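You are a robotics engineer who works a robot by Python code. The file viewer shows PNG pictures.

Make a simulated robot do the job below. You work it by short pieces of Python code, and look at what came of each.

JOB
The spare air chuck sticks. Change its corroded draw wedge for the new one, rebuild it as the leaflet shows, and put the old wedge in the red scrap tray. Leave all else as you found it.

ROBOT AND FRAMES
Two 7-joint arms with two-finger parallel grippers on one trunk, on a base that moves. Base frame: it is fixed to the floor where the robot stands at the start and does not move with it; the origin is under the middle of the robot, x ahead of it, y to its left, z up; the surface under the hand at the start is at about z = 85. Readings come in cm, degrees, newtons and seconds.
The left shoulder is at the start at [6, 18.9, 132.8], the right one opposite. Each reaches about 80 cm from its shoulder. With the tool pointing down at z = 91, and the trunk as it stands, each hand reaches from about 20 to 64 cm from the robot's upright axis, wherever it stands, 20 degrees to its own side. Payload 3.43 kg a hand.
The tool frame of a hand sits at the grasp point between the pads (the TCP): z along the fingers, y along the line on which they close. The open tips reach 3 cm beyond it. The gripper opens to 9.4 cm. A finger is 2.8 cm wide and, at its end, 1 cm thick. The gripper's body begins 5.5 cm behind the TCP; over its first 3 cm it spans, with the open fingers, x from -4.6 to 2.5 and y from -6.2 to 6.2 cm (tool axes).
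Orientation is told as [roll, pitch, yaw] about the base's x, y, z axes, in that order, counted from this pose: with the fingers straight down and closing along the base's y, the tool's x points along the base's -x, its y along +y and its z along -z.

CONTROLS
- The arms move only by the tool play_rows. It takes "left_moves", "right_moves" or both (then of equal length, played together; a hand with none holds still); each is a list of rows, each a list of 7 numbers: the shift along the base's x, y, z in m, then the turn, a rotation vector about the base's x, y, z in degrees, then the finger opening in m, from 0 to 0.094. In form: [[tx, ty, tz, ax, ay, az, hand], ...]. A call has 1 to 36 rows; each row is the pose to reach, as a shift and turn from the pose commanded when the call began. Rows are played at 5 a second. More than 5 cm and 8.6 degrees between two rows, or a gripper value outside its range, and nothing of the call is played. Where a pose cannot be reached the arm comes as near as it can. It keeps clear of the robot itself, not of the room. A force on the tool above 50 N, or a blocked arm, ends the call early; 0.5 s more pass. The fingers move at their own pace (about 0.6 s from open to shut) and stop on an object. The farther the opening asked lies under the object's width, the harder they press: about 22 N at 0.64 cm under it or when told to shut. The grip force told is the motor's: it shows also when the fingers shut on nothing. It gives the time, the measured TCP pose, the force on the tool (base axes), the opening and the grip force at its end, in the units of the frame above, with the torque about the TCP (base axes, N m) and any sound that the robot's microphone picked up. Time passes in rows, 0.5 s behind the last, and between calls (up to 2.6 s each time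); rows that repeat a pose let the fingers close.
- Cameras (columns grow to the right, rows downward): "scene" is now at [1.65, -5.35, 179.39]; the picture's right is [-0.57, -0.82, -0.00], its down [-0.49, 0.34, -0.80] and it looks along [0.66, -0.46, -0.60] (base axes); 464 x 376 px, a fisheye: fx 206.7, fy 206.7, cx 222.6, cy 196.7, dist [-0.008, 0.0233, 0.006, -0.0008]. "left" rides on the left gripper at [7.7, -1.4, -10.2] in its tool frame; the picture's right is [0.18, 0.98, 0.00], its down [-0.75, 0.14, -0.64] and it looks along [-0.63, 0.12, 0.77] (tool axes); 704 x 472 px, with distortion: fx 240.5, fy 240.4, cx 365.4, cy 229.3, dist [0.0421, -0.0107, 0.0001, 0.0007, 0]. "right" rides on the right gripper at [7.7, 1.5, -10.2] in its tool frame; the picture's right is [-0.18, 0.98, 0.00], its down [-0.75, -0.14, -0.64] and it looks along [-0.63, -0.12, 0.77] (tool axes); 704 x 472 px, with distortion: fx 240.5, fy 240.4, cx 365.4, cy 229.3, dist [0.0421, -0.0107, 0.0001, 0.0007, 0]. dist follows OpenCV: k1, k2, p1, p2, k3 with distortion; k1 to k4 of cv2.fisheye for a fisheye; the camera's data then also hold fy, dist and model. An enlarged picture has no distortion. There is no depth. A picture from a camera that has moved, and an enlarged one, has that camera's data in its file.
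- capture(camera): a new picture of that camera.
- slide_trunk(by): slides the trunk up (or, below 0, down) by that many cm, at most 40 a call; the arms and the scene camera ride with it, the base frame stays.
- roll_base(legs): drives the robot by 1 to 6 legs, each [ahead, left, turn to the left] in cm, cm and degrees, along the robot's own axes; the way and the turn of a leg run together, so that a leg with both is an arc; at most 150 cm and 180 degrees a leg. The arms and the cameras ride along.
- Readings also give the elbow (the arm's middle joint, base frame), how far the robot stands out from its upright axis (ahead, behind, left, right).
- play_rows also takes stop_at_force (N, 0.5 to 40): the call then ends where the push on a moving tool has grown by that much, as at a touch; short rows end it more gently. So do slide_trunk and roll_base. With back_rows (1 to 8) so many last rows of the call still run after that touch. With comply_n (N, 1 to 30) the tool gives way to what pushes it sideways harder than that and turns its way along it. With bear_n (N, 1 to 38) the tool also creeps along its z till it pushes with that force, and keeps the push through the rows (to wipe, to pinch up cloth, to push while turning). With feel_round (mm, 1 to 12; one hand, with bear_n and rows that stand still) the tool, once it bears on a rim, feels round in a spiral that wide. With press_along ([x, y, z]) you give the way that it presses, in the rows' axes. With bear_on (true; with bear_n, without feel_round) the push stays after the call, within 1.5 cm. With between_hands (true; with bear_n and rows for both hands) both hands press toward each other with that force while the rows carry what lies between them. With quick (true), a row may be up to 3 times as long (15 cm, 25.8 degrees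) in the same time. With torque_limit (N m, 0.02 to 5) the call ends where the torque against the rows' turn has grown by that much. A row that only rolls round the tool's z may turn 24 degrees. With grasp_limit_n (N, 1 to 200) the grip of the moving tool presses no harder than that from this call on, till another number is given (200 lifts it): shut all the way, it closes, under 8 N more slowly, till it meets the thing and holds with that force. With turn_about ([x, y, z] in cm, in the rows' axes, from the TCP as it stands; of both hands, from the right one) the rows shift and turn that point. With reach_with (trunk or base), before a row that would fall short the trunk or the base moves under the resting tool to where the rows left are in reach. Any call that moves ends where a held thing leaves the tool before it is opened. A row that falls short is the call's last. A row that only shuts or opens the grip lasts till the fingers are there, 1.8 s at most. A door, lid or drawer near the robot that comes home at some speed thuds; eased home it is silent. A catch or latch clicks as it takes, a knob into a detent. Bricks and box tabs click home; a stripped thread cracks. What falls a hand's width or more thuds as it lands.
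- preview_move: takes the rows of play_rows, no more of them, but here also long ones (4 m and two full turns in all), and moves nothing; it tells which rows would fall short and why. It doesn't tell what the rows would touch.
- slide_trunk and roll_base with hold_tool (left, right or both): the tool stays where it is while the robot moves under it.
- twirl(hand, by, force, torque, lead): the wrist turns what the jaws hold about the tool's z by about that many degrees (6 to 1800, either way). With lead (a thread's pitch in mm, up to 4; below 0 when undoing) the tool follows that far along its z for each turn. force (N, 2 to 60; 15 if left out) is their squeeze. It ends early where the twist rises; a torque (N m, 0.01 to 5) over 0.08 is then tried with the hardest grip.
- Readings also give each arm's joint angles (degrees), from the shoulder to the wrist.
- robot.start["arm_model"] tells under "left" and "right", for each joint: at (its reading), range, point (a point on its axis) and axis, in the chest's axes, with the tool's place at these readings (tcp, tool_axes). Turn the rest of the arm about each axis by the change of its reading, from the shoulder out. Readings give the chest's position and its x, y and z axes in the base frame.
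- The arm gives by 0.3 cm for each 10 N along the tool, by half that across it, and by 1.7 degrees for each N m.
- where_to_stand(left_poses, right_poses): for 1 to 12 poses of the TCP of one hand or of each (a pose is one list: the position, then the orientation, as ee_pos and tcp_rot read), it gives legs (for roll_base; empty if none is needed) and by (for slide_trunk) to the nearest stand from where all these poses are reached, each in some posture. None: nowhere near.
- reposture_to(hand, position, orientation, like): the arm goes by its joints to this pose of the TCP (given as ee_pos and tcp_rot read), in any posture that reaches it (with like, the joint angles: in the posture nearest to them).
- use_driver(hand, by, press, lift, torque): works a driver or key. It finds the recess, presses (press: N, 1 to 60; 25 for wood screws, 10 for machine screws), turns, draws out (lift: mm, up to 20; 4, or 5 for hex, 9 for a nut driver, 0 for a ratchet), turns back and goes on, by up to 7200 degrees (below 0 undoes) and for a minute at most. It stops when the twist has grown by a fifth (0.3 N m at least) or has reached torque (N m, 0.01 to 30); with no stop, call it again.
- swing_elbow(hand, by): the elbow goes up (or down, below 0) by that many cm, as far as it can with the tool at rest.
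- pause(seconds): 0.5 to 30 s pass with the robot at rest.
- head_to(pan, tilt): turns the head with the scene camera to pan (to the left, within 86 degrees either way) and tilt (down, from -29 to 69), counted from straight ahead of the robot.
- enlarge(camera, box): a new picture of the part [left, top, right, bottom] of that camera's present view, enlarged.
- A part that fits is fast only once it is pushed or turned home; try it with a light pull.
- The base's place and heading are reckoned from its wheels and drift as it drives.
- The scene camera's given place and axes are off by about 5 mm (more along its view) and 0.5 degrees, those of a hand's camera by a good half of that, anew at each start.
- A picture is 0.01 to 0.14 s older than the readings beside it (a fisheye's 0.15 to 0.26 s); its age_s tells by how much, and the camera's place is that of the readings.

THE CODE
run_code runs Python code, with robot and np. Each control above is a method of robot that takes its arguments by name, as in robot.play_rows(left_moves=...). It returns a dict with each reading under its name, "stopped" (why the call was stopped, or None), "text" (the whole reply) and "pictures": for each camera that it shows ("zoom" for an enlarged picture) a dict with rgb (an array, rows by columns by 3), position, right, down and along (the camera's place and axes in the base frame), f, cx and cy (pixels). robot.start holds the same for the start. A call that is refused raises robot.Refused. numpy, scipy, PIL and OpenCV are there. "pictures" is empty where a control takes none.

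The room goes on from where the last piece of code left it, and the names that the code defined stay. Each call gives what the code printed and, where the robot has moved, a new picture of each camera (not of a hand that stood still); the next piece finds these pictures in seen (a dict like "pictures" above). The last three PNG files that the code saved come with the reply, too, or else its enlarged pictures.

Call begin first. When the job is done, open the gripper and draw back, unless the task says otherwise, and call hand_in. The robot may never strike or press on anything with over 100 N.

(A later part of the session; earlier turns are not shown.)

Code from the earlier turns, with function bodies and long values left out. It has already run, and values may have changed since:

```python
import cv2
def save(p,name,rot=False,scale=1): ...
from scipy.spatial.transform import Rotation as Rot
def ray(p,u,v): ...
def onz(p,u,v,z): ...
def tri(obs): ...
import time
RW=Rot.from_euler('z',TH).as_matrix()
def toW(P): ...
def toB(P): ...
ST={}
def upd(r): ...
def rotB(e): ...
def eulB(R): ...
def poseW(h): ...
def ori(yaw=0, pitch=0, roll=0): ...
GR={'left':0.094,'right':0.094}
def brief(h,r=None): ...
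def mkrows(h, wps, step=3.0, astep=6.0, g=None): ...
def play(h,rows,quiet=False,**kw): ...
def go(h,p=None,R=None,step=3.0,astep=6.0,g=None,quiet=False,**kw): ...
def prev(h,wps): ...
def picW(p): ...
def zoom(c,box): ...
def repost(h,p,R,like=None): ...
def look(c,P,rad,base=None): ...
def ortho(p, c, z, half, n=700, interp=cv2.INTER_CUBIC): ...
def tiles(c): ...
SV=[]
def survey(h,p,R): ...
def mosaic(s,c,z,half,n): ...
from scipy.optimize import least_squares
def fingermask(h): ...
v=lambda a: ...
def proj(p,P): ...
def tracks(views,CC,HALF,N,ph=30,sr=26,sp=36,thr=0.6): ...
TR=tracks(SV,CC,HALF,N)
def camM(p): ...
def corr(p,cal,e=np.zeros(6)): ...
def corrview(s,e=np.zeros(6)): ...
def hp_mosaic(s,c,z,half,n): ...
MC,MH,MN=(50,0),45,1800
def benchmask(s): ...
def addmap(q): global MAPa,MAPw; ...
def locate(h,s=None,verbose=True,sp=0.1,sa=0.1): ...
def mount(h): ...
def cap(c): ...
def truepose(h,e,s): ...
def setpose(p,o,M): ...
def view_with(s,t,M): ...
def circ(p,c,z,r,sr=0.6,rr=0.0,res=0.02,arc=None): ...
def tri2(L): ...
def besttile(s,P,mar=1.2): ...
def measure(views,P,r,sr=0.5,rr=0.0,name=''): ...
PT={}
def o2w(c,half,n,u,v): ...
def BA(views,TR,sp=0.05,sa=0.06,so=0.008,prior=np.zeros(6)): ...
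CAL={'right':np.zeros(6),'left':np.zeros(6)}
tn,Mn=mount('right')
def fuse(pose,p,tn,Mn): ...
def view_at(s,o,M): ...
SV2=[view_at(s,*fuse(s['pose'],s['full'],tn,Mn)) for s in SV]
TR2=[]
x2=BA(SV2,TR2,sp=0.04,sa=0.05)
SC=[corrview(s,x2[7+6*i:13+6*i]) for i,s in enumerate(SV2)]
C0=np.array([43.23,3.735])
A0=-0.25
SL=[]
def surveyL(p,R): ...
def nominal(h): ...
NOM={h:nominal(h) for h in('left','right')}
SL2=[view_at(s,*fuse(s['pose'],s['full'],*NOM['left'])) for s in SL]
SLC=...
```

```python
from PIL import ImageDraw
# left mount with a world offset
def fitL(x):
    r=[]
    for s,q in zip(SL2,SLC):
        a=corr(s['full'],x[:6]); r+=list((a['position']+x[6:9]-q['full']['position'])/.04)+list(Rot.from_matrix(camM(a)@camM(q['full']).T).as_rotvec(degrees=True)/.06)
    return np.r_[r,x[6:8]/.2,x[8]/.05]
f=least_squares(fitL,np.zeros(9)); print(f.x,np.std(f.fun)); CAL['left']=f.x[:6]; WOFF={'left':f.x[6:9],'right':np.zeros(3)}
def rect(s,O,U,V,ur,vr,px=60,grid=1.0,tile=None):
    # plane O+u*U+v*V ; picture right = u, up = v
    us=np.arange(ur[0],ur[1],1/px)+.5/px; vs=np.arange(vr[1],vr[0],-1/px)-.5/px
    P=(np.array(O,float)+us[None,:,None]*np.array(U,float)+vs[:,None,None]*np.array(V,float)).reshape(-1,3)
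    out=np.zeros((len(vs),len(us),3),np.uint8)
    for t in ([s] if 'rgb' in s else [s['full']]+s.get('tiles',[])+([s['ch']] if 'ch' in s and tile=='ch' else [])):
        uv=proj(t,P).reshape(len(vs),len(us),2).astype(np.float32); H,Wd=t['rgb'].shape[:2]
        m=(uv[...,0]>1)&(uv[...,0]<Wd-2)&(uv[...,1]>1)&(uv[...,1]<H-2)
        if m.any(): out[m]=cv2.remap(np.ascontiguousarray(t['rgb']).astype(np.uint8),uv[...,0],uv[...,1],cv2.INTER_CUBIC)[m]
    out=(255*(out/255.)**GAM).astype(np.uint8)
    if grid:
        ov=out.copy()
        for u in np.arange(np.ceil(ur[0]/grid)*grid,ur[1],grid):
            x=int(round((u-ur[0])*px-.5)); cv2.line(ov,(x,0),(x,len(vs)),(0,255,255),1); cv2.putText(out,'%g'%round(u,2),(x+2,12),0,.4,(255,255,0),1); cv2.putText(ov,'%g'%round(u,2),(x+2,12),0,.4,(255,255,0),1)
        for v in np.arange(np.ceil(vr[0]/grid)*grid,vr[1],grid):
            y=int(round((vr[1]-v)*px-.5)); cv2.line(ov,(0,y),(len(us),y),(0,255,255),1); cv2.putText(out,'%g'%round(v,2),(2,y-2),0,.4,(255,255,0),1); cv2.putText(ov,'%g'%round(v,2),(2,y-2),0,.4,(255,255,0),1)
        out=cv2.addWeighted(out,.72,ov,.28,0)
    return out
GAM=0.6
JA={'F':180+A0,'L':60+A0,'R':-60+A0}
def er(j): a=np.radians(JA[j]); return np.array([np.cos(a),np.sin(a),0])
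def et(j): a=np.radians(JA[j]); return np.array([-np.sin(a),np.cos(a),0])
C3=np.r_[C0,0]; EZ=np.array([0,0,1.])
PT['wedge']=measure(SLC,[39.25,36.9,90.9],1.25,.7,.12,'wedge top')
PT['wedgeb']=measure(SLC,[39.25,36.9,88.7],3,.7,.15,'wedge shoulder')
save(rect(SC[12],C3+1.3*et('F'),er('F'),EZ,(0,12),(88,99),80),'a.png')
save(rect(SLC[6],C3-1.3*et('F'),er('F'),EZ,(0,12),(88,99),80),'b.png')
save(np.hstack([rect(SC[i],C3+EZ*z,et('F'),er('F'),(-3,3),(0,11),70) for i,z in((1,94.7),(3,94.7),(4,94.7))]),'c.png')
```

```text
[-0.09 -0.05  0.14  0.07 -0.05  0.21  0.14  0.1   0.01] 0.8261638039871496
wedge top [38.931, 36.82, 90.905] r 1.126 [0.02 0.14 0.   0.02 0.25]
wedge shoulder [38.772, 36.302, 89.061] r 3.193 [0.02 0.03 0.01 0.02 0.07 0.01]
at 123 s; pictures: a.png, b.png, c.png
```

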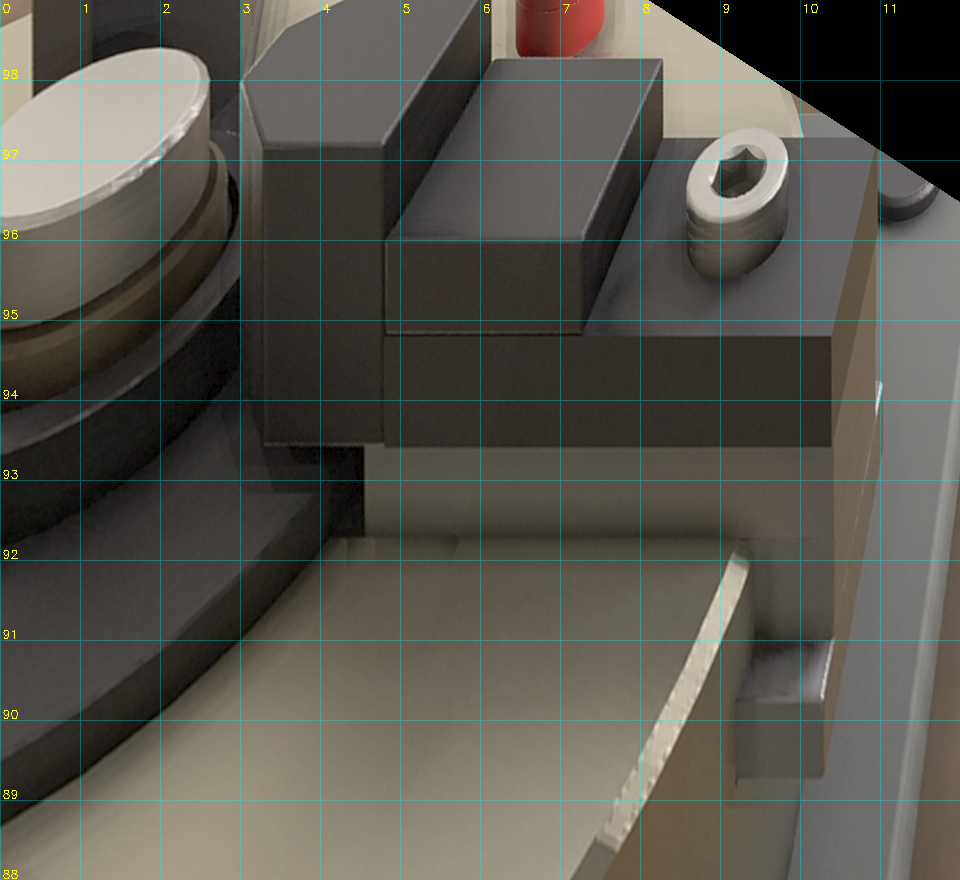

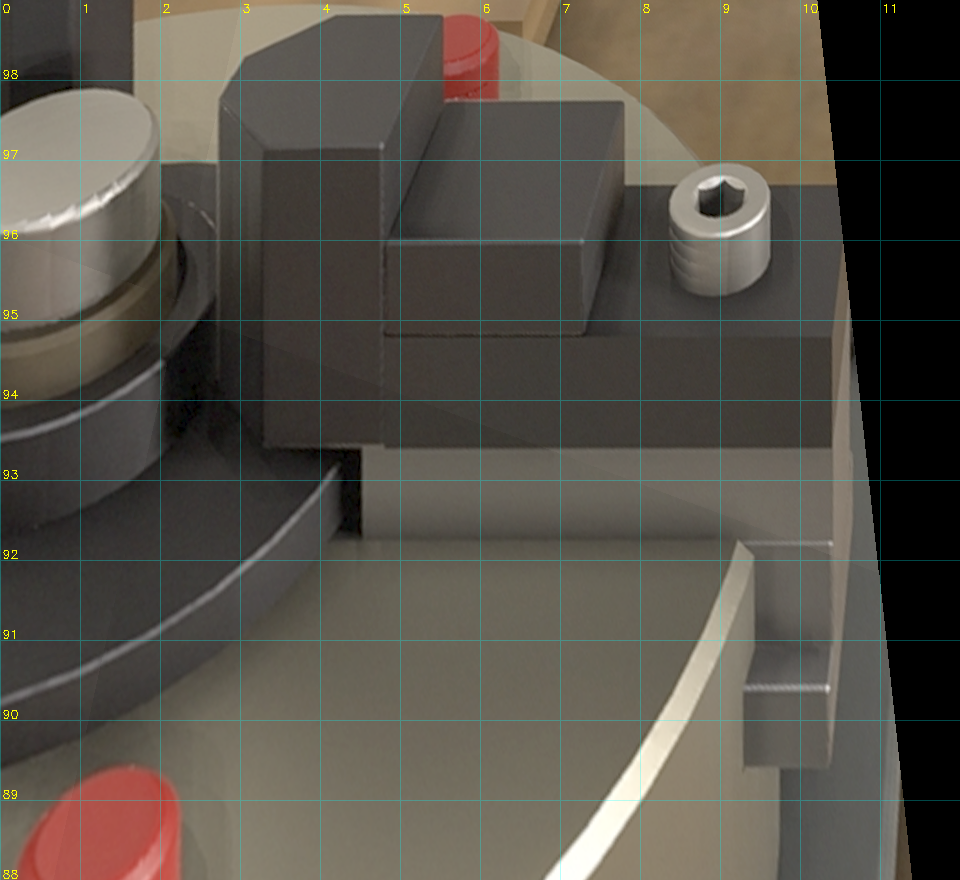

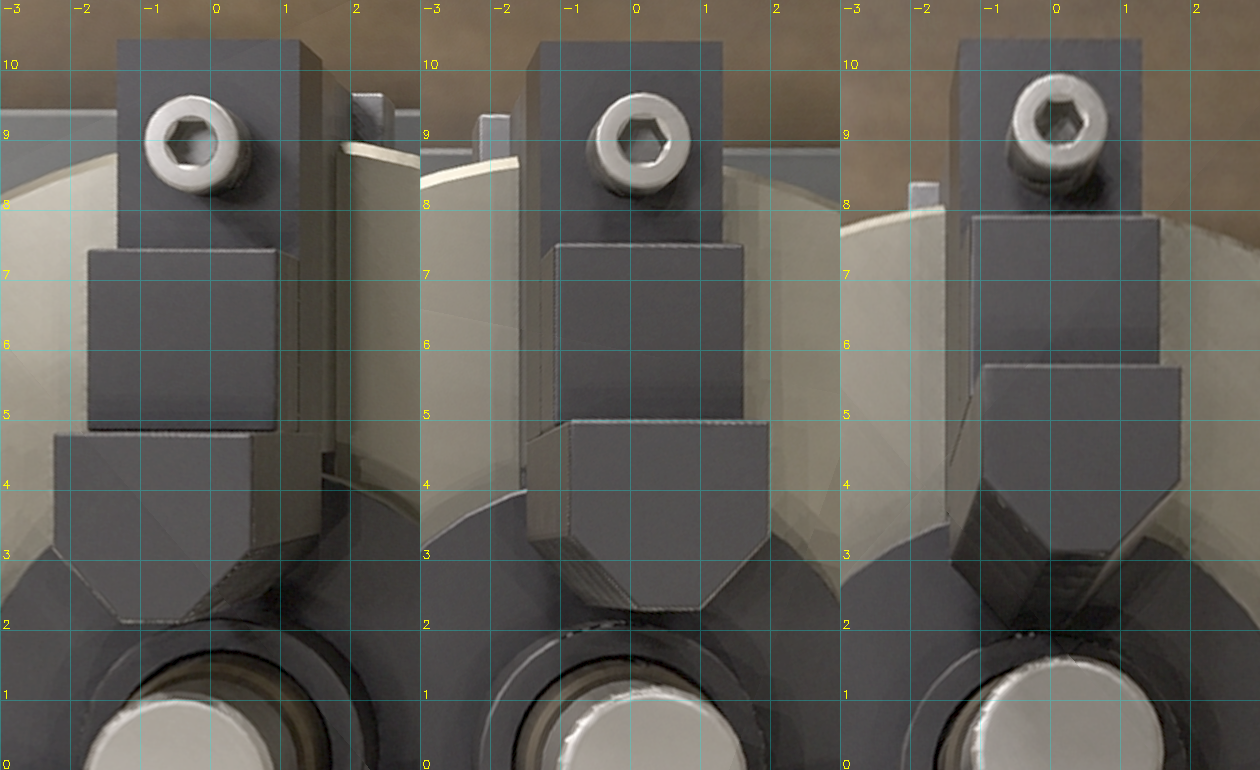

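```python
CP={};TP={}
def key(h): return (tuple(ST[h+'_ee_pos']),tuple(ST[h+'_tcp_rot']))
def camMount(h):
    tn,Mn=NOM[h]; c=CAL[h]; return tn+Mn@c[:3], Mn@Rot.from_rotvec(c[3:],degrees=True).as_matrix()
def snap(h,loc=True,verbose=True,dotiles=True):
    f=cap(h); o,M=fuse(poseW(h),f,*NOM[h]); o=o+WOFF[h]
    s=view_at(dict(h=h,pose=poseW(h),full=f,tiles=tiles(h) if(loc or dotiles) else []),o,M)
    e=locate(h,s,verbose,sp=0.06,sa=0.06)[0] if loc else np.zeros(6)
    q=corrview(s,e); t,Mm=camMount(h); R=camM(q['full'])@Mm.T; q['tcp']=(q['full']['position']-R@t,R)
    CP[h]=(key(h),q); TP[h]=(key(h),q['tcp'])
    if verbose: print(h,'true',q['tcp'][0],eulB(R),'read',poseW(h)[0]+WOFF[h])
    return q
def cur(h):
    if h in TP and TP[h][0]==key(h): return TP[h][1]
    p,R=poseW(h); return p+WOFF[h],R
def zm(h,P,rad):
    if not(h in CP and CP[h][0]==key(h)): snap(h,False,False,False)
    f=CP[h][1]['full']; return setpose(look(h,P,rad,f),f['position'],camM(f))
def mkrows(h,wps,step=3.0,astep=6.0,g=None):
    p0,Rs=cur(h); rows=[]; pp,Rp=p0,Rs
    g=GR[h] if g is None else g
    for p,R in wps:
        p=pp if p is None else np.array(p,float); R=Rp if R is None else R
        rv=Rot.from_matrix(R@Rp.T).as_rotvec()
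        n=max(1,int(np.ceil(max(np.linalg.norm(p-pp)/step,np.degrees(np.linalg.norm(rv))/astep))))
        for i in range(1,n+1):
            pi=pp+(p-pp)*i/n; Ri=Rot.from_rotvec(rv*i/n).as_matrix()@Rp
            rows.append(list(RW@(pi-p0)/100)+list(RW@Rot.from_matrix(Ri@Rs.T).as_rotvec(degrees=True))+[g])
        pp,Rp=p,R
    return rows
def ok(h,p,R):
    r=robot.preview_move(**{h+'_moves':[[float(x) for x in q] for q in mkrows(h,[(p,R)],8,20)[:36]]})
    if 'every row is in reach' not in r['text']: print('NOT OK',p,r['text']); return False
    return True
def mv(h,p=None,R=None,**kw):
    if not ok(h,p,R): raise RuntimeError('unreachable')
    r=go(h,p,R,**kw)
    if r.get('stopped') and not('stop_at_force' in kw): raise RuntimeError('stopped')
    return r
mv('left',[32,30,114],ori(0))
KV=[]
mv('right',[44,-24,112],ori(0)); KV.append(snap('right'))
mv('right',[51,-22,114],ori(-90)); KV.append(snap('right'))
save(np.hstack([rect(KV[0],[53.1,-24.8,0],[0,-1,0],EZ,(-7,7),(85,106),45),rect(KV[1],[53.1,-24.8,0],[-1,0,0],EZ,(-7,7),(85,106),45)]),'a.png')
print(ST['right_joint angles'])
```

```text
left p=[ 31.65  29.91 114.01] e=[-0.2 -0.3 -0. ] F=[ 0.32 -0.44  0.3 ] M=[-0.01  0.02 -0.01] w=9.41 gf=0.0 | left joints allow a turn about the tool's z of: [150.0, -200.0]
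right p=[ 44.26 -23.94 112.28] e=[-0.3  0.   0. ] F=[ 0.95 -0.07 -0.7 ] M=[ 0.02  0.   -0.01] w=9.42 gf=0.0 | right joints allow a turn about the tool's z of: [180.0, -160.0]
locate n 265 e [ 0.03  0.05  0.03 -0.02  0.13 -0.04] sd [0.01 0.01 0.   0.01 0.01 0.  ] res 0.004
right true [ 44.3  -23.85 112.23] [-0.26  0.12 -0.02] read [ 44.26 -23.94 112.28]
right p=[ 50.84 -22.17 114.1 ] e=[  0.1  -0.1 -89.7] F=[0.46 0.63 0.4 ] M=[-0.01  0.02  0.02] w=9.42 gf=0.0 | right joints allow a turn about the tool's z of: [80.0, -250.0]
locate n 191 e [-0.03 -0.07 -0.04 -0.05 -0.05 -0.01] sd [0.02 0.02 0.01 0.02 0.02 0.01] res 0.004
right true [ 50.91 -22.15 114.03] [  0.13  -0.12 -89.69] read [ 50.84 -22.17 114.1 ]
[4.5, 39.7, 14.7, 86.8, -0.2, 38.6, 85.5]
at 130 s; pictures: scene, right, left, a.png
```

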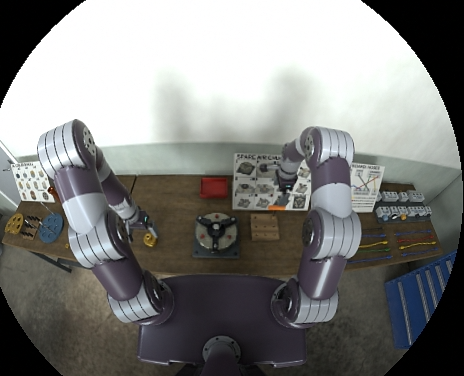

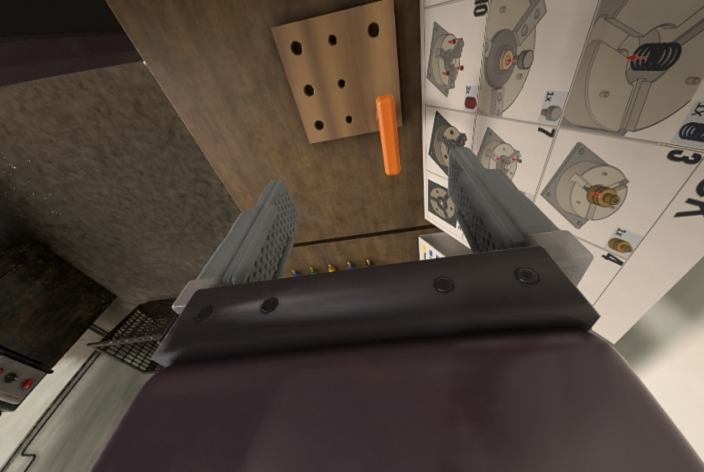

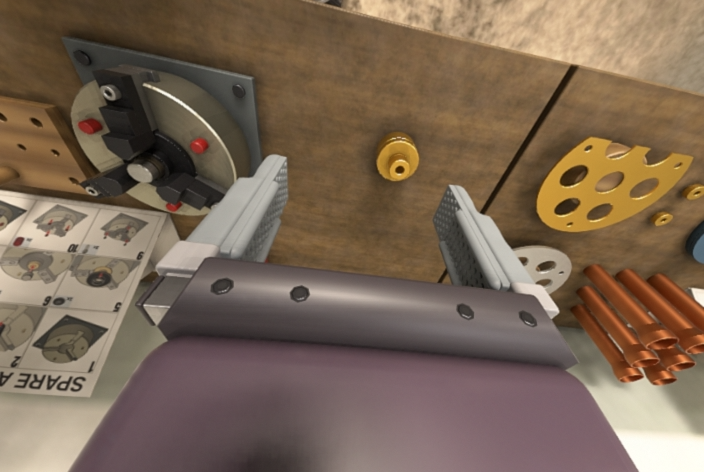

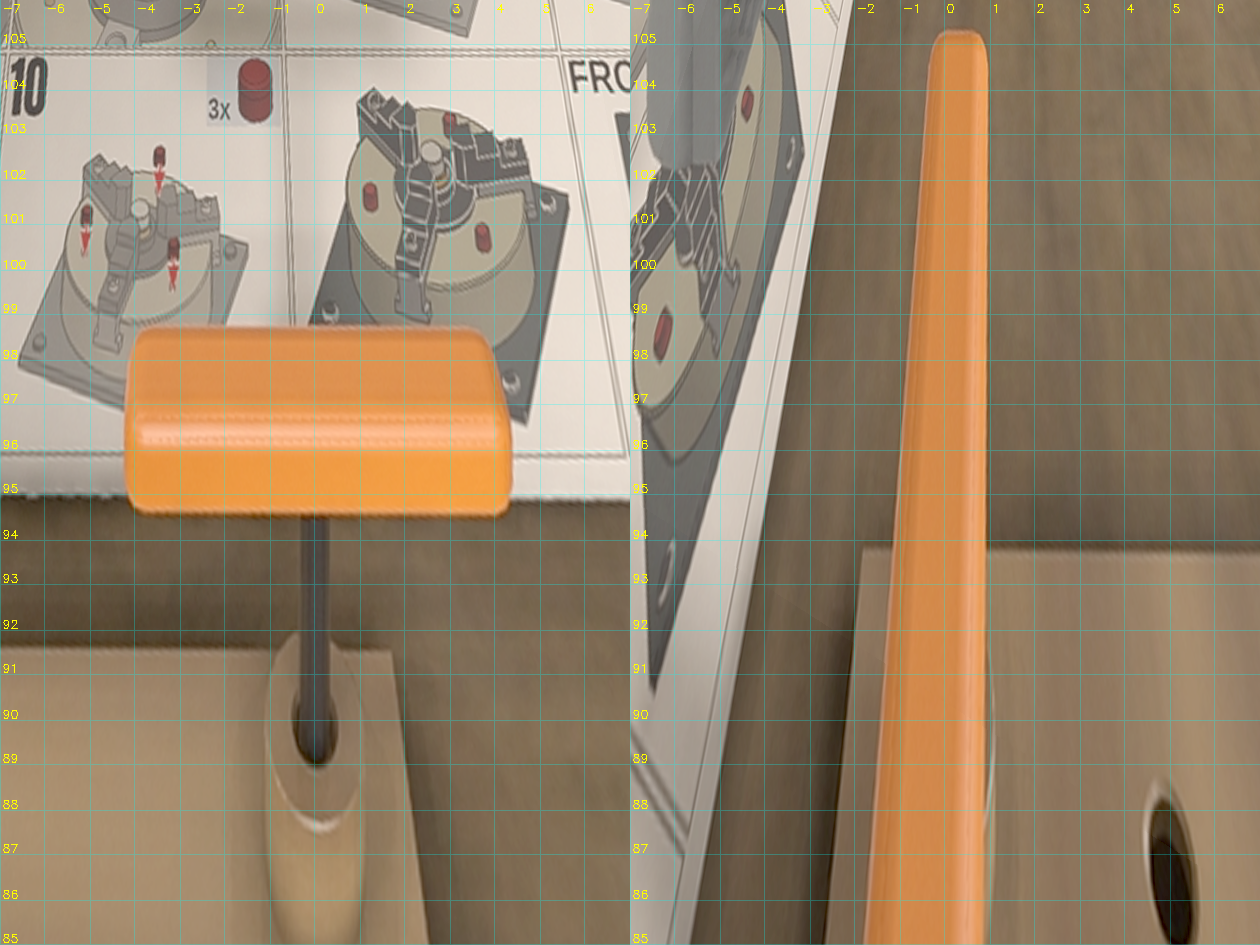

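```python
PT['stand']=measure(SC+KV,[53.1,-24.8,90],1.05,.4,.1,'stand')
K0=[53.1,-24.8,0]
save(np.hstack([rect(SC[i],K0,[-1,0,0],EZ,(-4,4),(85,101),50) for i in (6,12,9)]),'a.png')
save(np.vstack([rect(s,[53.1,-24.8,96.8],[0,-1,0],[1,0,0],(-6,6),(-2,2),80) for s in(KV[0],KV[1],SC[7])]),'b.png')
```

```text
stand [53.091, -24.797, 89.933] r 1.105 [0.   0.02 0.   0.01 0.01 0.05 0.07]
at 130 s; pictures: a.png, b.png
```

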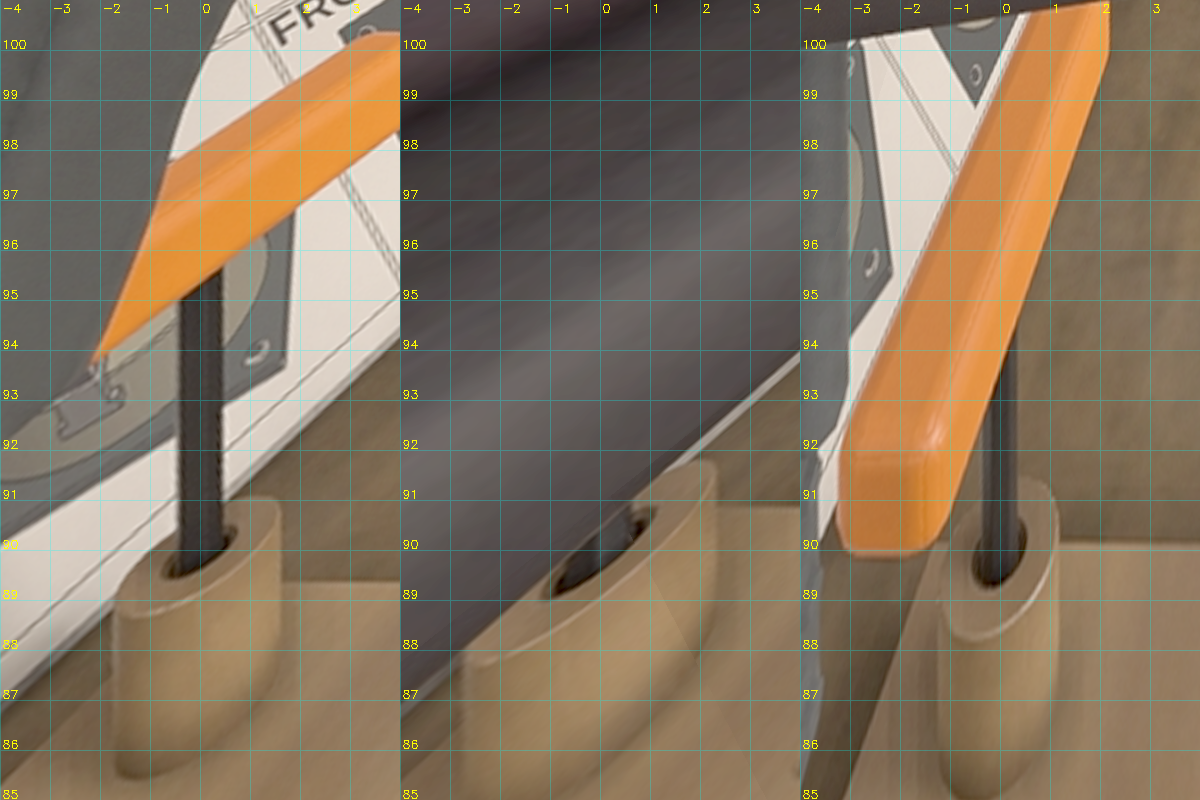

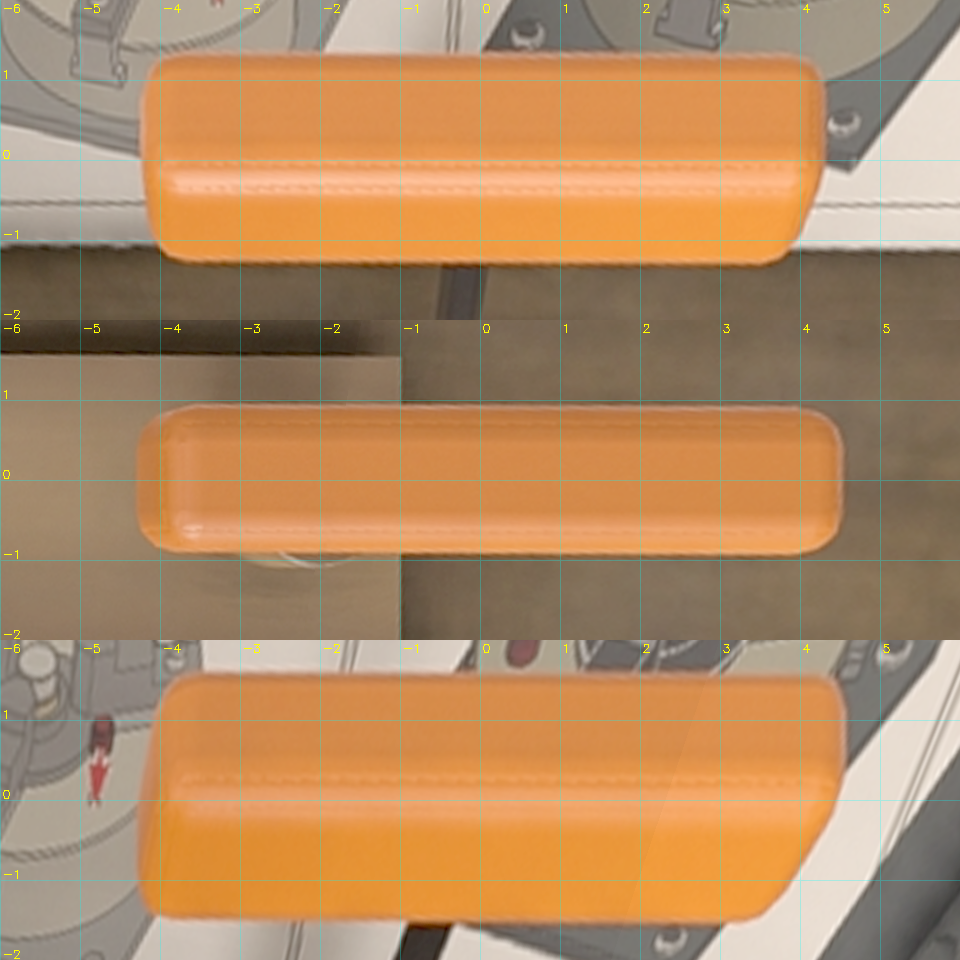

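```python
s=KV[1]; p,R=s['tcp']
save(np.hstack([rect(s,p+R[:,1]*y,R[:,0],-R[:,2],(-3,3),(-4,4),100) for y in(4.71,-4.71)]),'a.png')
```

```text
at 130 s; pictures: a.png
```

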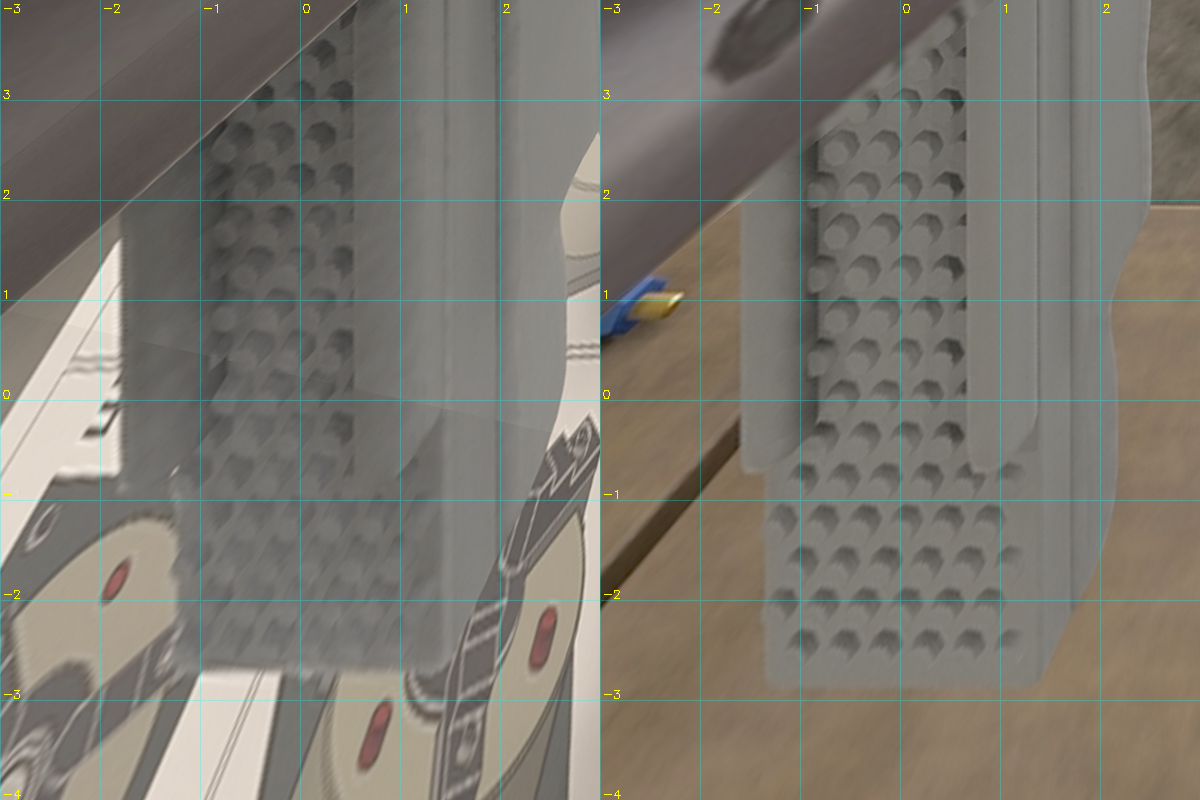

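```python
def settle(h,p,R,tol=0.04,n=3,verbose=False):
    for i in range(n):
        q=snap(h,verbose=verbose); pp,Rr=q['tcp']; d=np.array(p)-pp; a=Rot.from_matrix(R@Rr.T).as_rotvec(degrees=True)
        print('  off',d,a)
        if (np.abs(d[:2]).max()<tol and abs(d[2])<2*tol and np.abs(a).max()<0.3) or i==n-1: return q
        go(h,p,R,quiet=True)
KEYP=np.array([53.1,-24.8,98.55]); KEYR=ori(-90.25)
mv('right',KEYP+[0,0,5],KEYR,g=0.04)
mv('right',KEYP,KEYR,step=1.5,stop_at_force=8)
q=settle('right',KEYP,KEYR)
save(zm('right',KEYP-[0,0,2],5),'a.png',True)
```

```text
right p=[ 53.01 -24.85 103.26] e=[  0.2  -0.1 -90.2] F=[-0.1  -0.02  0.5 ] M=[-0.    0.02 -0.03] w=4.04 gf=0.1 | right joints allow a turn about the tool's z of: [90.0, -250.0]
right p=[ 53.26 -24.89  98.71] e=[  0.2  -0.1 -90.2] F=[ 0.68  0.17 -0.1 ] M=[-0.05 -0.02  0.05] w=4.04 gf=0.0 | right joints allow a turn about the tool's z of: [90.0, -250.0]
  off [-0.14 -0.06 -0.28] [ 0.19  0.31 -0.03]
  off [0.02 0.04 0.05] [-0.36 -0.32 -0.05]
  off [0.03 0.01 0.02] [0.16 0.22 0.48]
at 134 s; pictures: scene, right, a.png
```

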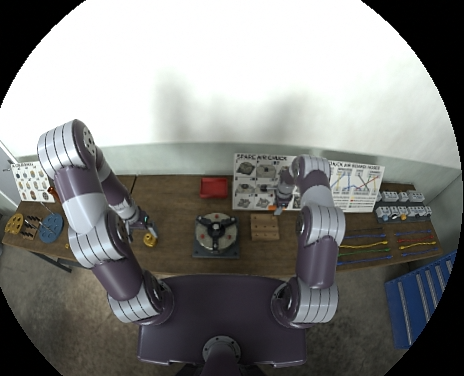

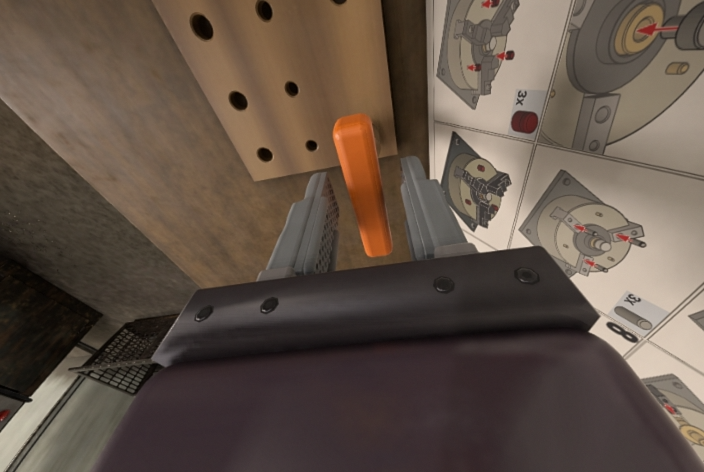

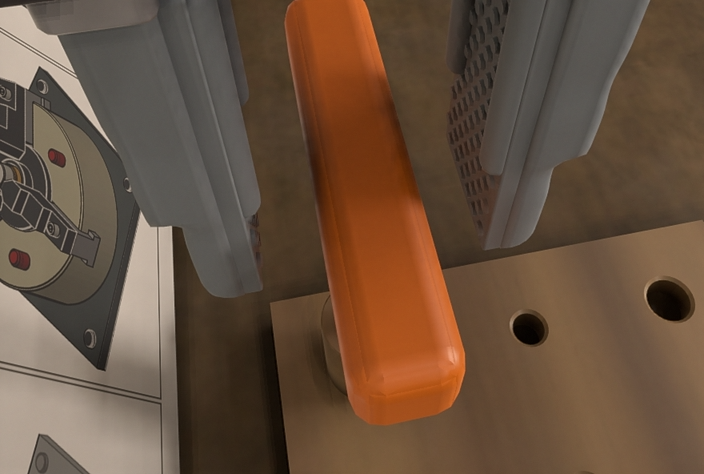

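```python
def grip(h,g,n=4,**kw): return play(h,[[0,0,0,0,0,0,g]]*n,**kw)
def rel(h,d,rv=(0,0,0),n=None,step=1.0,g=None,hold=0,**kw):
    d=np.array(d,float); rv=np.array(rv,float); n=n or max(1,int(np.ceil(max(np.linalg.norm(d)/step,np.linalg.norm(rv)/5))))
    g=GR[h] if g is None else g
    rows=[list(RW@d/100*k/n)+list(RW@rv*k/n)+[g] for k in range(1,n+1)]
    return play(h,rows+[rows[-1]]*hold,**kw)
grip('right',0.0,5)
q=snap('right'); KEYGRIP=q['tcp']
rel('right',[0,0,1.5],step=0.5,stop_at_force=10)
rel('right',[0,0,7],step=1,stop_at_force=10)
save(zm('right',cur('right')[0]-[0,0,6],6),'a.png',True)
```

```text
right p=[ 53.02 -24.89  98.55] e=[  0.1  -0.1 -90.5] F=[ 0.03 -0.92  0.5 ] M=[ 0.03 -0.02 -0.03] w=1.68 gf=21.7 | left_mean force: [-0.15, -0.03, -0.06] | right_mean force: [0.27, -0.05, 0.05] | right joints allow a turn about the tool's z of: [90.0, -250.0]
locate n 56 e [-0.03  0.1   0.06 -0.11 -0.06  0.02] sd [0.02 0.02 0.02 0.03 0.04 0.03] res 0.007
right true [ 53.09 -24.79  98.57] [  0.17  -0.19 -90.49] read [ 53.02 -24.89  98.55]
right p=[ 53.   -24.91  99.88] e=[  0.1  -0.  -90.5] F=[ 0.1   0.02 -0.2 ] M=[-0.02 -0.01  0.  ] w=1.68 gf=21.7 | right joints allow a turn about the tool's z of: [90.0, -250.0]
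right p=[ 53.08 -24.87 107.15] e=[  0.    0.  -90.5] F=[ 0.58  0.15 -0.7 ] M=[0.   0.02 0.01] w=1.68 gf=22.2 | right joints allow a turn about the tool's z of: [90.0, -250.0]
at 140 s; pictures: scene, right, a.png
```

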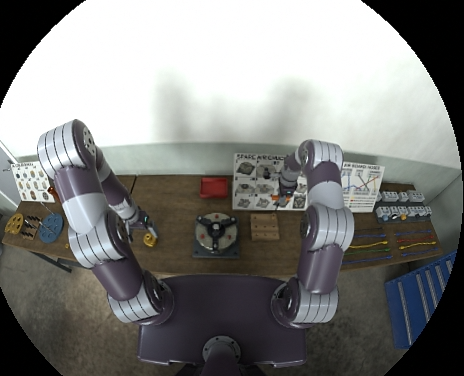

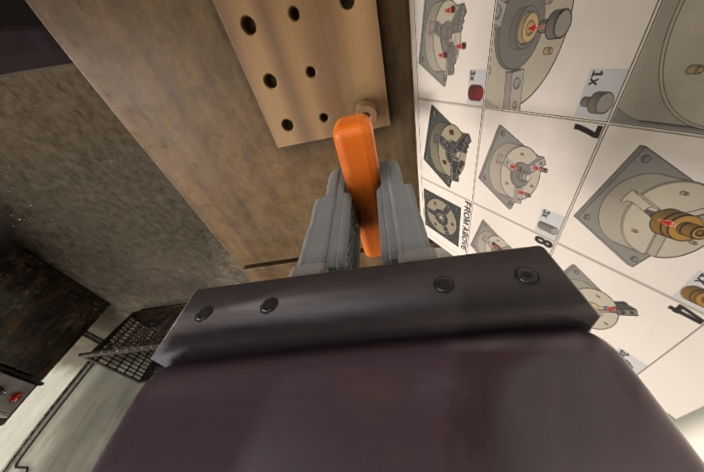

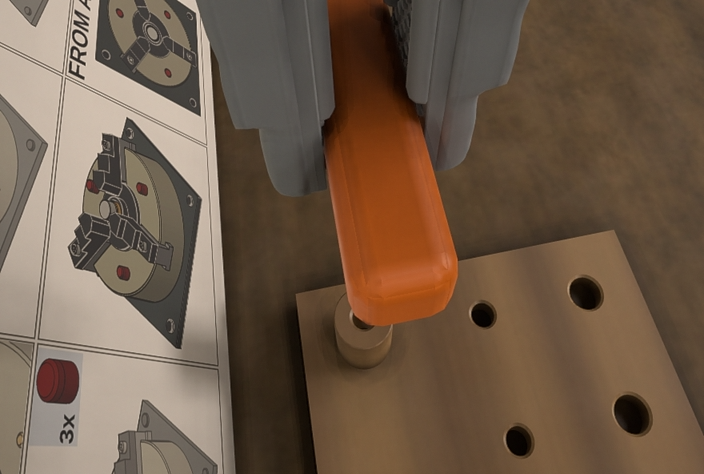

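```python
mv('right',[50,-22,114],ori(-90),quiet=True)
mv('right',[PT['sF'][0],PT['sF'][1],113],ori(0))
print(ST['right_joint angles'])
qr=snap('right'); ql=snap('left')
def side(h,P,half=2.5,vr=None,px=100,z=None):
    P=np.array(P,float); z=z or zm(h,P+[0,0,0 if vr is None else (vr[0]+vr[1])/2-P[2]],max(half*1.2,0 if vr is None else (vr[1]-vr[0])*.7))
    d=P-z['position']; d[2]=0; d/=np.linalg.norm(d); U=np.cross(d,EZ); print('side U',U)
    return rect(z,[P[0],P[1],0],U,EZ,(-half,half),vr or (P[2]-half,P[2]+half),px)
save(side('left',qr['tcp'][0]-[0,0,13],3,(94,104),80),'a.png')
```

```text
right p=[ 34.49   3.95 113.16] e=[ 0.1  0.3 -0. ] F=[-0.22  0.87 -1.2 ] M=[0.01 0.02 0.01] w=1.68 gf=21.5 | right joints allow a turn about the tool's z of: [130.0, -210.0]
[-38.3, 26.0, 24.6, 103.7, 0.8, 25.7, 37.7]
locate n 487 e [-0.08  0.06 -0.01  0.   -0.    0.02] sd [0.   0.   0.   0.   0.01 0.  ] res 0.004
right true [ 34.45   4.02 113.15] [0.11 0.28 0.  ] read [ 34.49   3.95 113.16]
locate n 379 e [-0.03  0.06 -0.05 -0.01  0.01  0.02] sd [0.01 0.01 0.01 0.01 0.01 0.  ] res 0.004
left true [ 31.83  30.32 113.96] [-0.2  -0.04 -0.1 ] read [ 31.84  30.32 113.97]
side U [-0.92 -0.38  0.  ]
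at 144 s; pictures: scene, right, a.png
```

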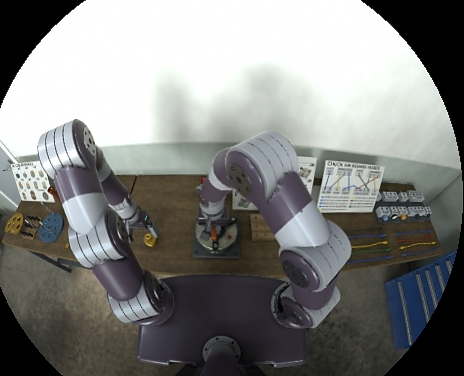

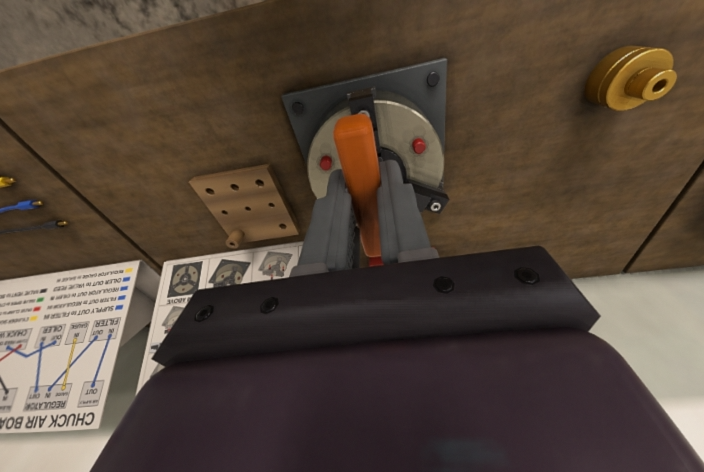

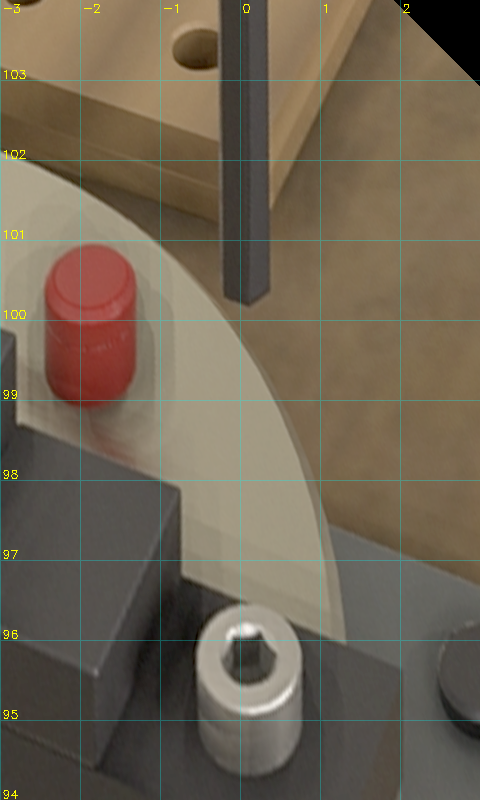

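```python
KL=12.7
def tipover(P,yaw,gap=0.6,h='right'):
    T=np.array(P)+[0,0,gap+KL]; R=ori(yaw)
    mv(h,T+[0,0,1.5],R,quiet=True); snap(h,verbose=False); mv(h,T,R,step=1,stop_at_force=6,quiet=True)
    for i in range(3):
        q=snap(h,verbose=False); p,Rr=q['tcp']; tip=p+Rr[:,2]*KL; d=np.array(P)+[0,0,gap]-tip; print('tip off',d,eulB(Rr))
        if np.abs(d[:2]).max()<0.06: break
        rel(h,d,quiet=True)
    print(ST[h+'_joint angles'])
tipover(PT['sF'],35)
a=side('left',PT['sF'],2,(94,99),100)
r=upd(robot.use_driver(hand='right',by=-360,press=10,lift=5)); brief('right',r)
save(np.hstack([a,side('left',PT['sF'],2,(94,99),100)]),'a.png')
```

```text
tip off [ 0. -0. -0.] [ 0.26 -0.16 34.89]
[-38.1, 31.1, 27.7, 101.4, 0.7, 19.5, 2.8]
side U [-0.93 -0.38  0.  ]
right p=[ 34.33   3.77 107.94] e=[  0.1  -0.7 155.1] F=[ 0.17  0.15 -1.1 ] M=[ 0.01 -0.06  0.  ] w=1.68 gf=21.6 | turned: -358.0
side U [-0.93 -0.38  0.  ]
at 184 s; pictures: scene, right, a.png
```

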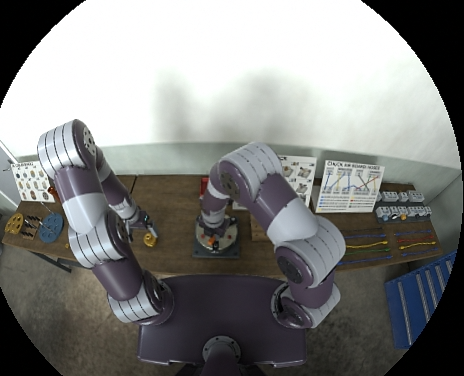

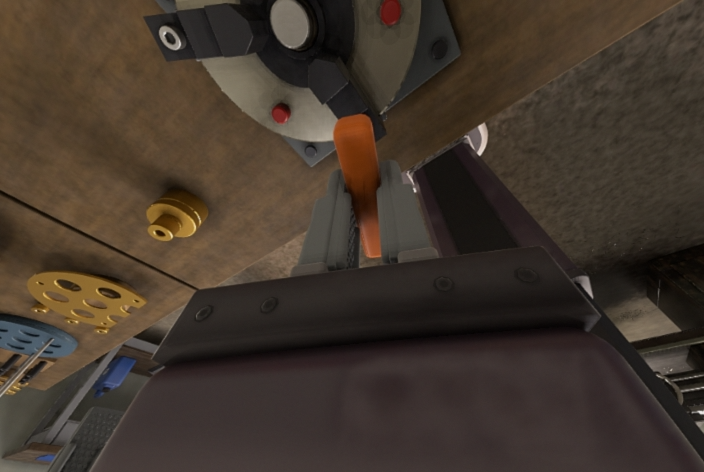

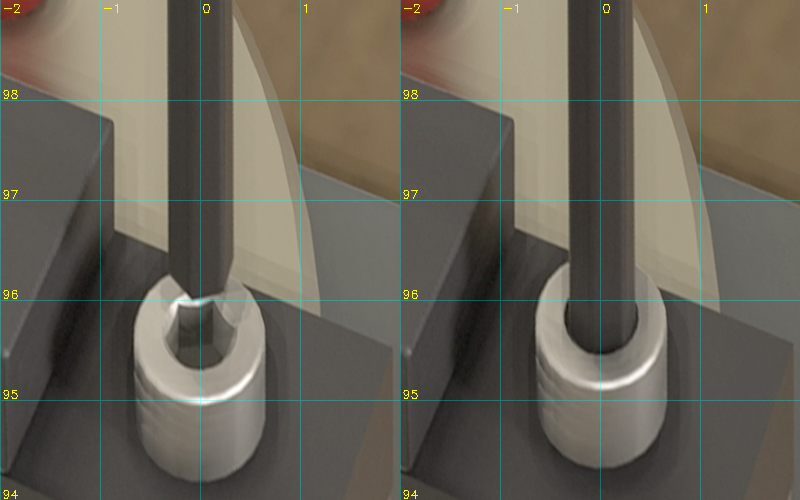

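```python
def headz(P,z0,h='left',r=0.655):
    # height of a round top on the known axis P, from one camera
    z=zm(h,[P[0],P[1],z0],2.0); c=circ(z,P,z0,r-.03,0.9); o=z['position']; d=c[0]-o
    t=((np.array(P[:2])-o[:2])@d[:2])/(d[:2]@d[:2]); X=o+d*t; print('head',X,'lat off %.2f'%np.linalg.norm(X[:2]-P[:2])); return X[2]
def keyout():
    rel('right',[0,0,1.5],step=.5,stop_at_force=10,quiet=True); rel('right',[0,0,1.5],quiet=True)
keyout()
z=headz(PT['sF'],95.7)
tipover([*PT['sF'][:2],z],35)
r=upd(robot.use_driver(hand='right',by=-1440,press=10,lift=5)); brief('right',r)
save(side('left',PT['sF'],2,(94,99),100),'a.png')
```

```text
head [34.42  3.77 95.75] lat off 0.01
tip off [-0.02  0.03 -0.03] [-0.09 -0.27 34.75]
[-38.4, 28.0, 33.1, 97.9, -0.4, 20.8, 4.1]
right p=[ 34.22   3.55 108.57] e=[  0.   -0.7 178.4] F=[-0.51 -0.44 -1.5 ] M=[0.02 0.03 0.01] w=1.68 gf=21.8 | turned: -451.0
side U [-0.92 -0.38  0.  ]
at 242 s; pictures: scene, right, a.png
```

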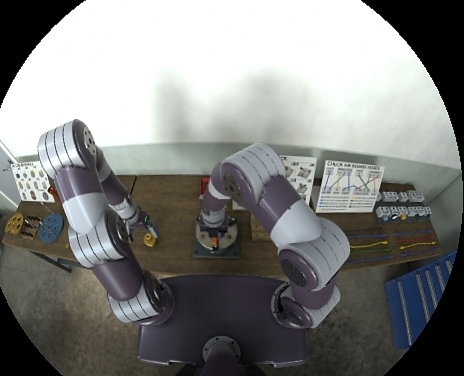

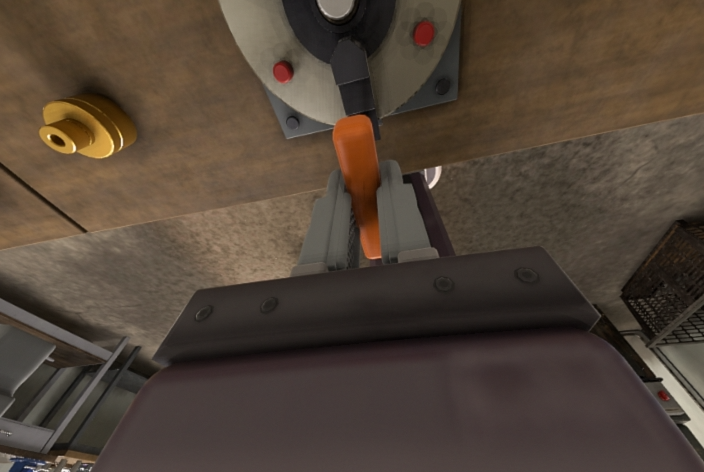

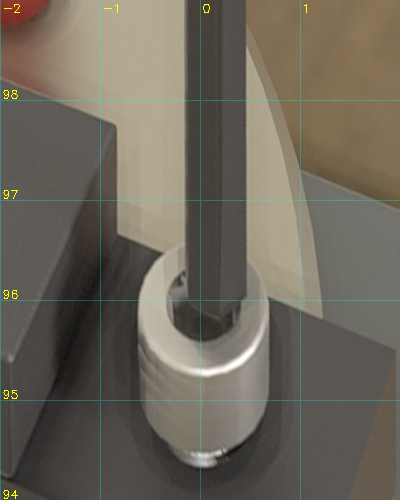

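```python
print(r['text'][-400:])
def drive(P,z,by,yaw=35,**kw):
    t0=time.time(); T=np.array([P[0],P[1],z+0.5+KL]); R=ori(yaw)
    mv('right',T+[0,0,1.0],R,quiet=True,astep=8); mv('right',T,R,step=1,stop_at_force=6,quiet=True)
    for i in range(3):
        q=snap('right',verbose=False); p,Rr=q['tcp']; tip=p+Rr[:,2]*KL; d=T-[0,0,KL]-tip
        if np.abs(d[:2]).max()<0.08: break
        rel('right',d,quiet=True)
    t1=time.time(); c0=ST['clock']
    r=upd(robot.use_driver(hand='right',by=by,press=kw.pop('press',10),lift=5,**kw)); brief('right',r); print('wall',round(t1-t0),round(time.time()-t1),'sim',ST['clock']-c0)
    return r
keyout(); z=headz(PT['sF'],z+.15)
for i in range(2):
    r=drive(PT['sF'],z,-1440); keyout(); z=headz(PT['sF'],z+.15)
save(side('left',PT['sF'],2,(94,99),100),'a.png')
```

```text
1.8
right_joint angles: [-38.0, 27.0, 36.7, 95.0, 1.1, 21.8, -141.2]
right_elbow: [29.88, -49.81, 153.25]
trunk travel left (down, up): [-92.2, 6.8]
robot x, y, heading: [7.78, -39.25, -14.1]
stands out: [44.8, 25.9, 36.3, 27.9]
chest position: [7.94, -39.17, 134.96]
chest axes: [[0.9705, -0.2411, -0.0013], [0.2411, 0.9705, -0.001], [0.0015, 0.0007, 1.0]]
head pan, tilt: [0.9, 54.9]
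turned: -451.0
head [34.39  3.76 95.18] lat off 0.04
right p=[ 34.33   3.59 108.88] e=[ -0.2  -0.8 169.2] F=[ 0.02 -0.1  -0.7 ] M=[ 0.03 -0.02 -0.01] w=1.68 gf=22.4 | turned: -847.0
wall 63 116 sim 52.900000000000006
head [34.39  3.76 95.42] lat off 0.04
right p=[ 34.4    3.64 108.6 ] e=[ 0.  -0.2 35.1] F=[-0.58  1.09  1.2 ] M=[-0.02 -0.05 -0.01] w=1.68 gf=21.9 STOP=stopped in row 2 (right hand): the force on the tool changed by as much as was asked; the commanded pose now lies on the row's line, as far along as the tool got | right joints allow a turn about the tool's z of: [160.0, -170.0] | stopped in row 2 (right hand): the force on the tool changed by as much as was asked; the commanded pose now lies on the row's line, as far along as the tool got
right p=[ 34.37   3.75 108.78] e=[  0.5  -1.  178.5] F=[ 0.24 -0.15 -0.9 ] M=[ 0.03 -0.01 -0.02] w=1.68 gf=21.8 | turned: -735.0
wall 127 88 sim 62.299999999999955
head [34.36  3.74 95.46] lat off 0.08
side U [-0.92 -0.38  0.  ]
at 373 s; pictures: scene, right, a.png
```

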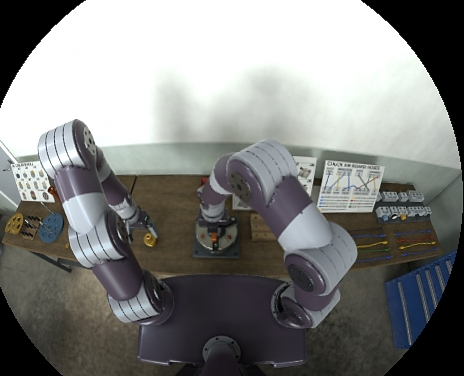

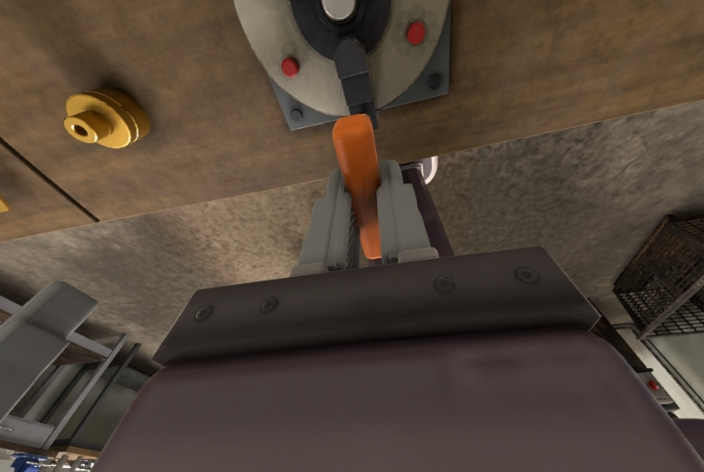

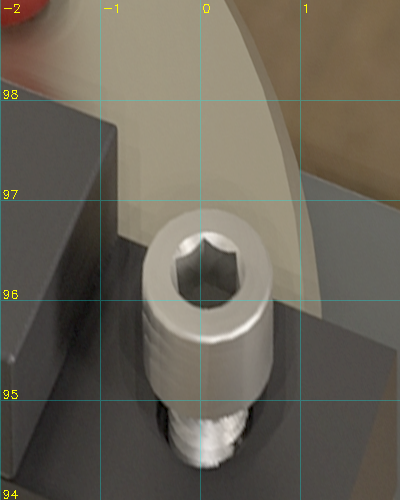

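```python
def headz(P,z0,h='left',r=0.65,sr=0.45):
    z=zm(h,[P[0],P[1],z0],2.0); o=z['position']; az=np.degrees(np.arctan2(P[1]-o[1],P[0]-o[0]))
    c=circ(z,P,z0,r,sr,arc=(az-75,az+75)); d=c[0]-o
    t=((np.array(P[:2])-o[:2])@d[:2])/(d[:2]@d[:2]); X=o+d*t; print('head',X,'lat off %.2f'%np.linalg.norm(X[:2]-P[:2])); return X[2]
def drive(P,z,by,yaw=35,**kw):
    t0=time.time(); T=np.array([P[0],P[1],z+0.55+KL]); R=ori(yaw)
    mv('right',T+[0,0,1.0],R,quiet=True,astep=8); mv('right',T,R,step=1,stop_at_force=6,quiet=True)
    for i in range(3):
        if i==0:
            q=snap('right',verbose=False); p,Rr=q['tcp']; off=p-poseW('right')[0]
        p,Rr=cur('right'); tip=p+Rr[:,2]*KL; d=T-[0,0,KL]-tip
        if np.abs(d[:2]).max()<0.08 or i==1: break
        rel('right',d,quiet=True)
    t1=time.time(); c0=ST['clock']
    r=upd(robot.use_driver(hand='right',by=by,press=kw.pop('press',10),lift=5,**kw)); brief('right',r); print('wall',round(t1-t0),round(time.time()-t1),'sim',round(ST['clock']-c0))
    return r
headz(PT['sF'],96.2)
mv('right',[34.4,3.8,113.5],ori(35),astep=8,quiet=True)
mv('right',[*PT['sL'][:2],113.5],ori(35),quiet=True)
z=headz(PT['sL'],95.55)
a=[side('left',PT['sL'],2,(94,99),80)]
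r=drive(PT['sL'],95.55,-2100); tot=r['turned']; keyout(); z=headz(PT['sL'],95.55-tot/360*.125)
a.append(side('left',PT['sL'],2,(94,99),80))
save(np.hstack(a),'a.png')
```

```text
head [34.53  3.81 95.94] lat off 0.11
head [47.61 11.27 95.55] lat off 0.08
side U [-0.59 -0.8   0.  ]
right p=[ 47.44  11.3  108.54] e=[  0.3  -0.8 160.6] F=[-0.39 -0.1   0.  ] M=[-0.    0.04  0.01] w=1.68 gf=22.2 | turned: -866.0
wall 51 118 sim 60
head [47.62 11.29 95.77] lat off 0.06
side U [-0.59 -0.8   0.  ]
at 443 s; pictures: scene, right, a.png
```

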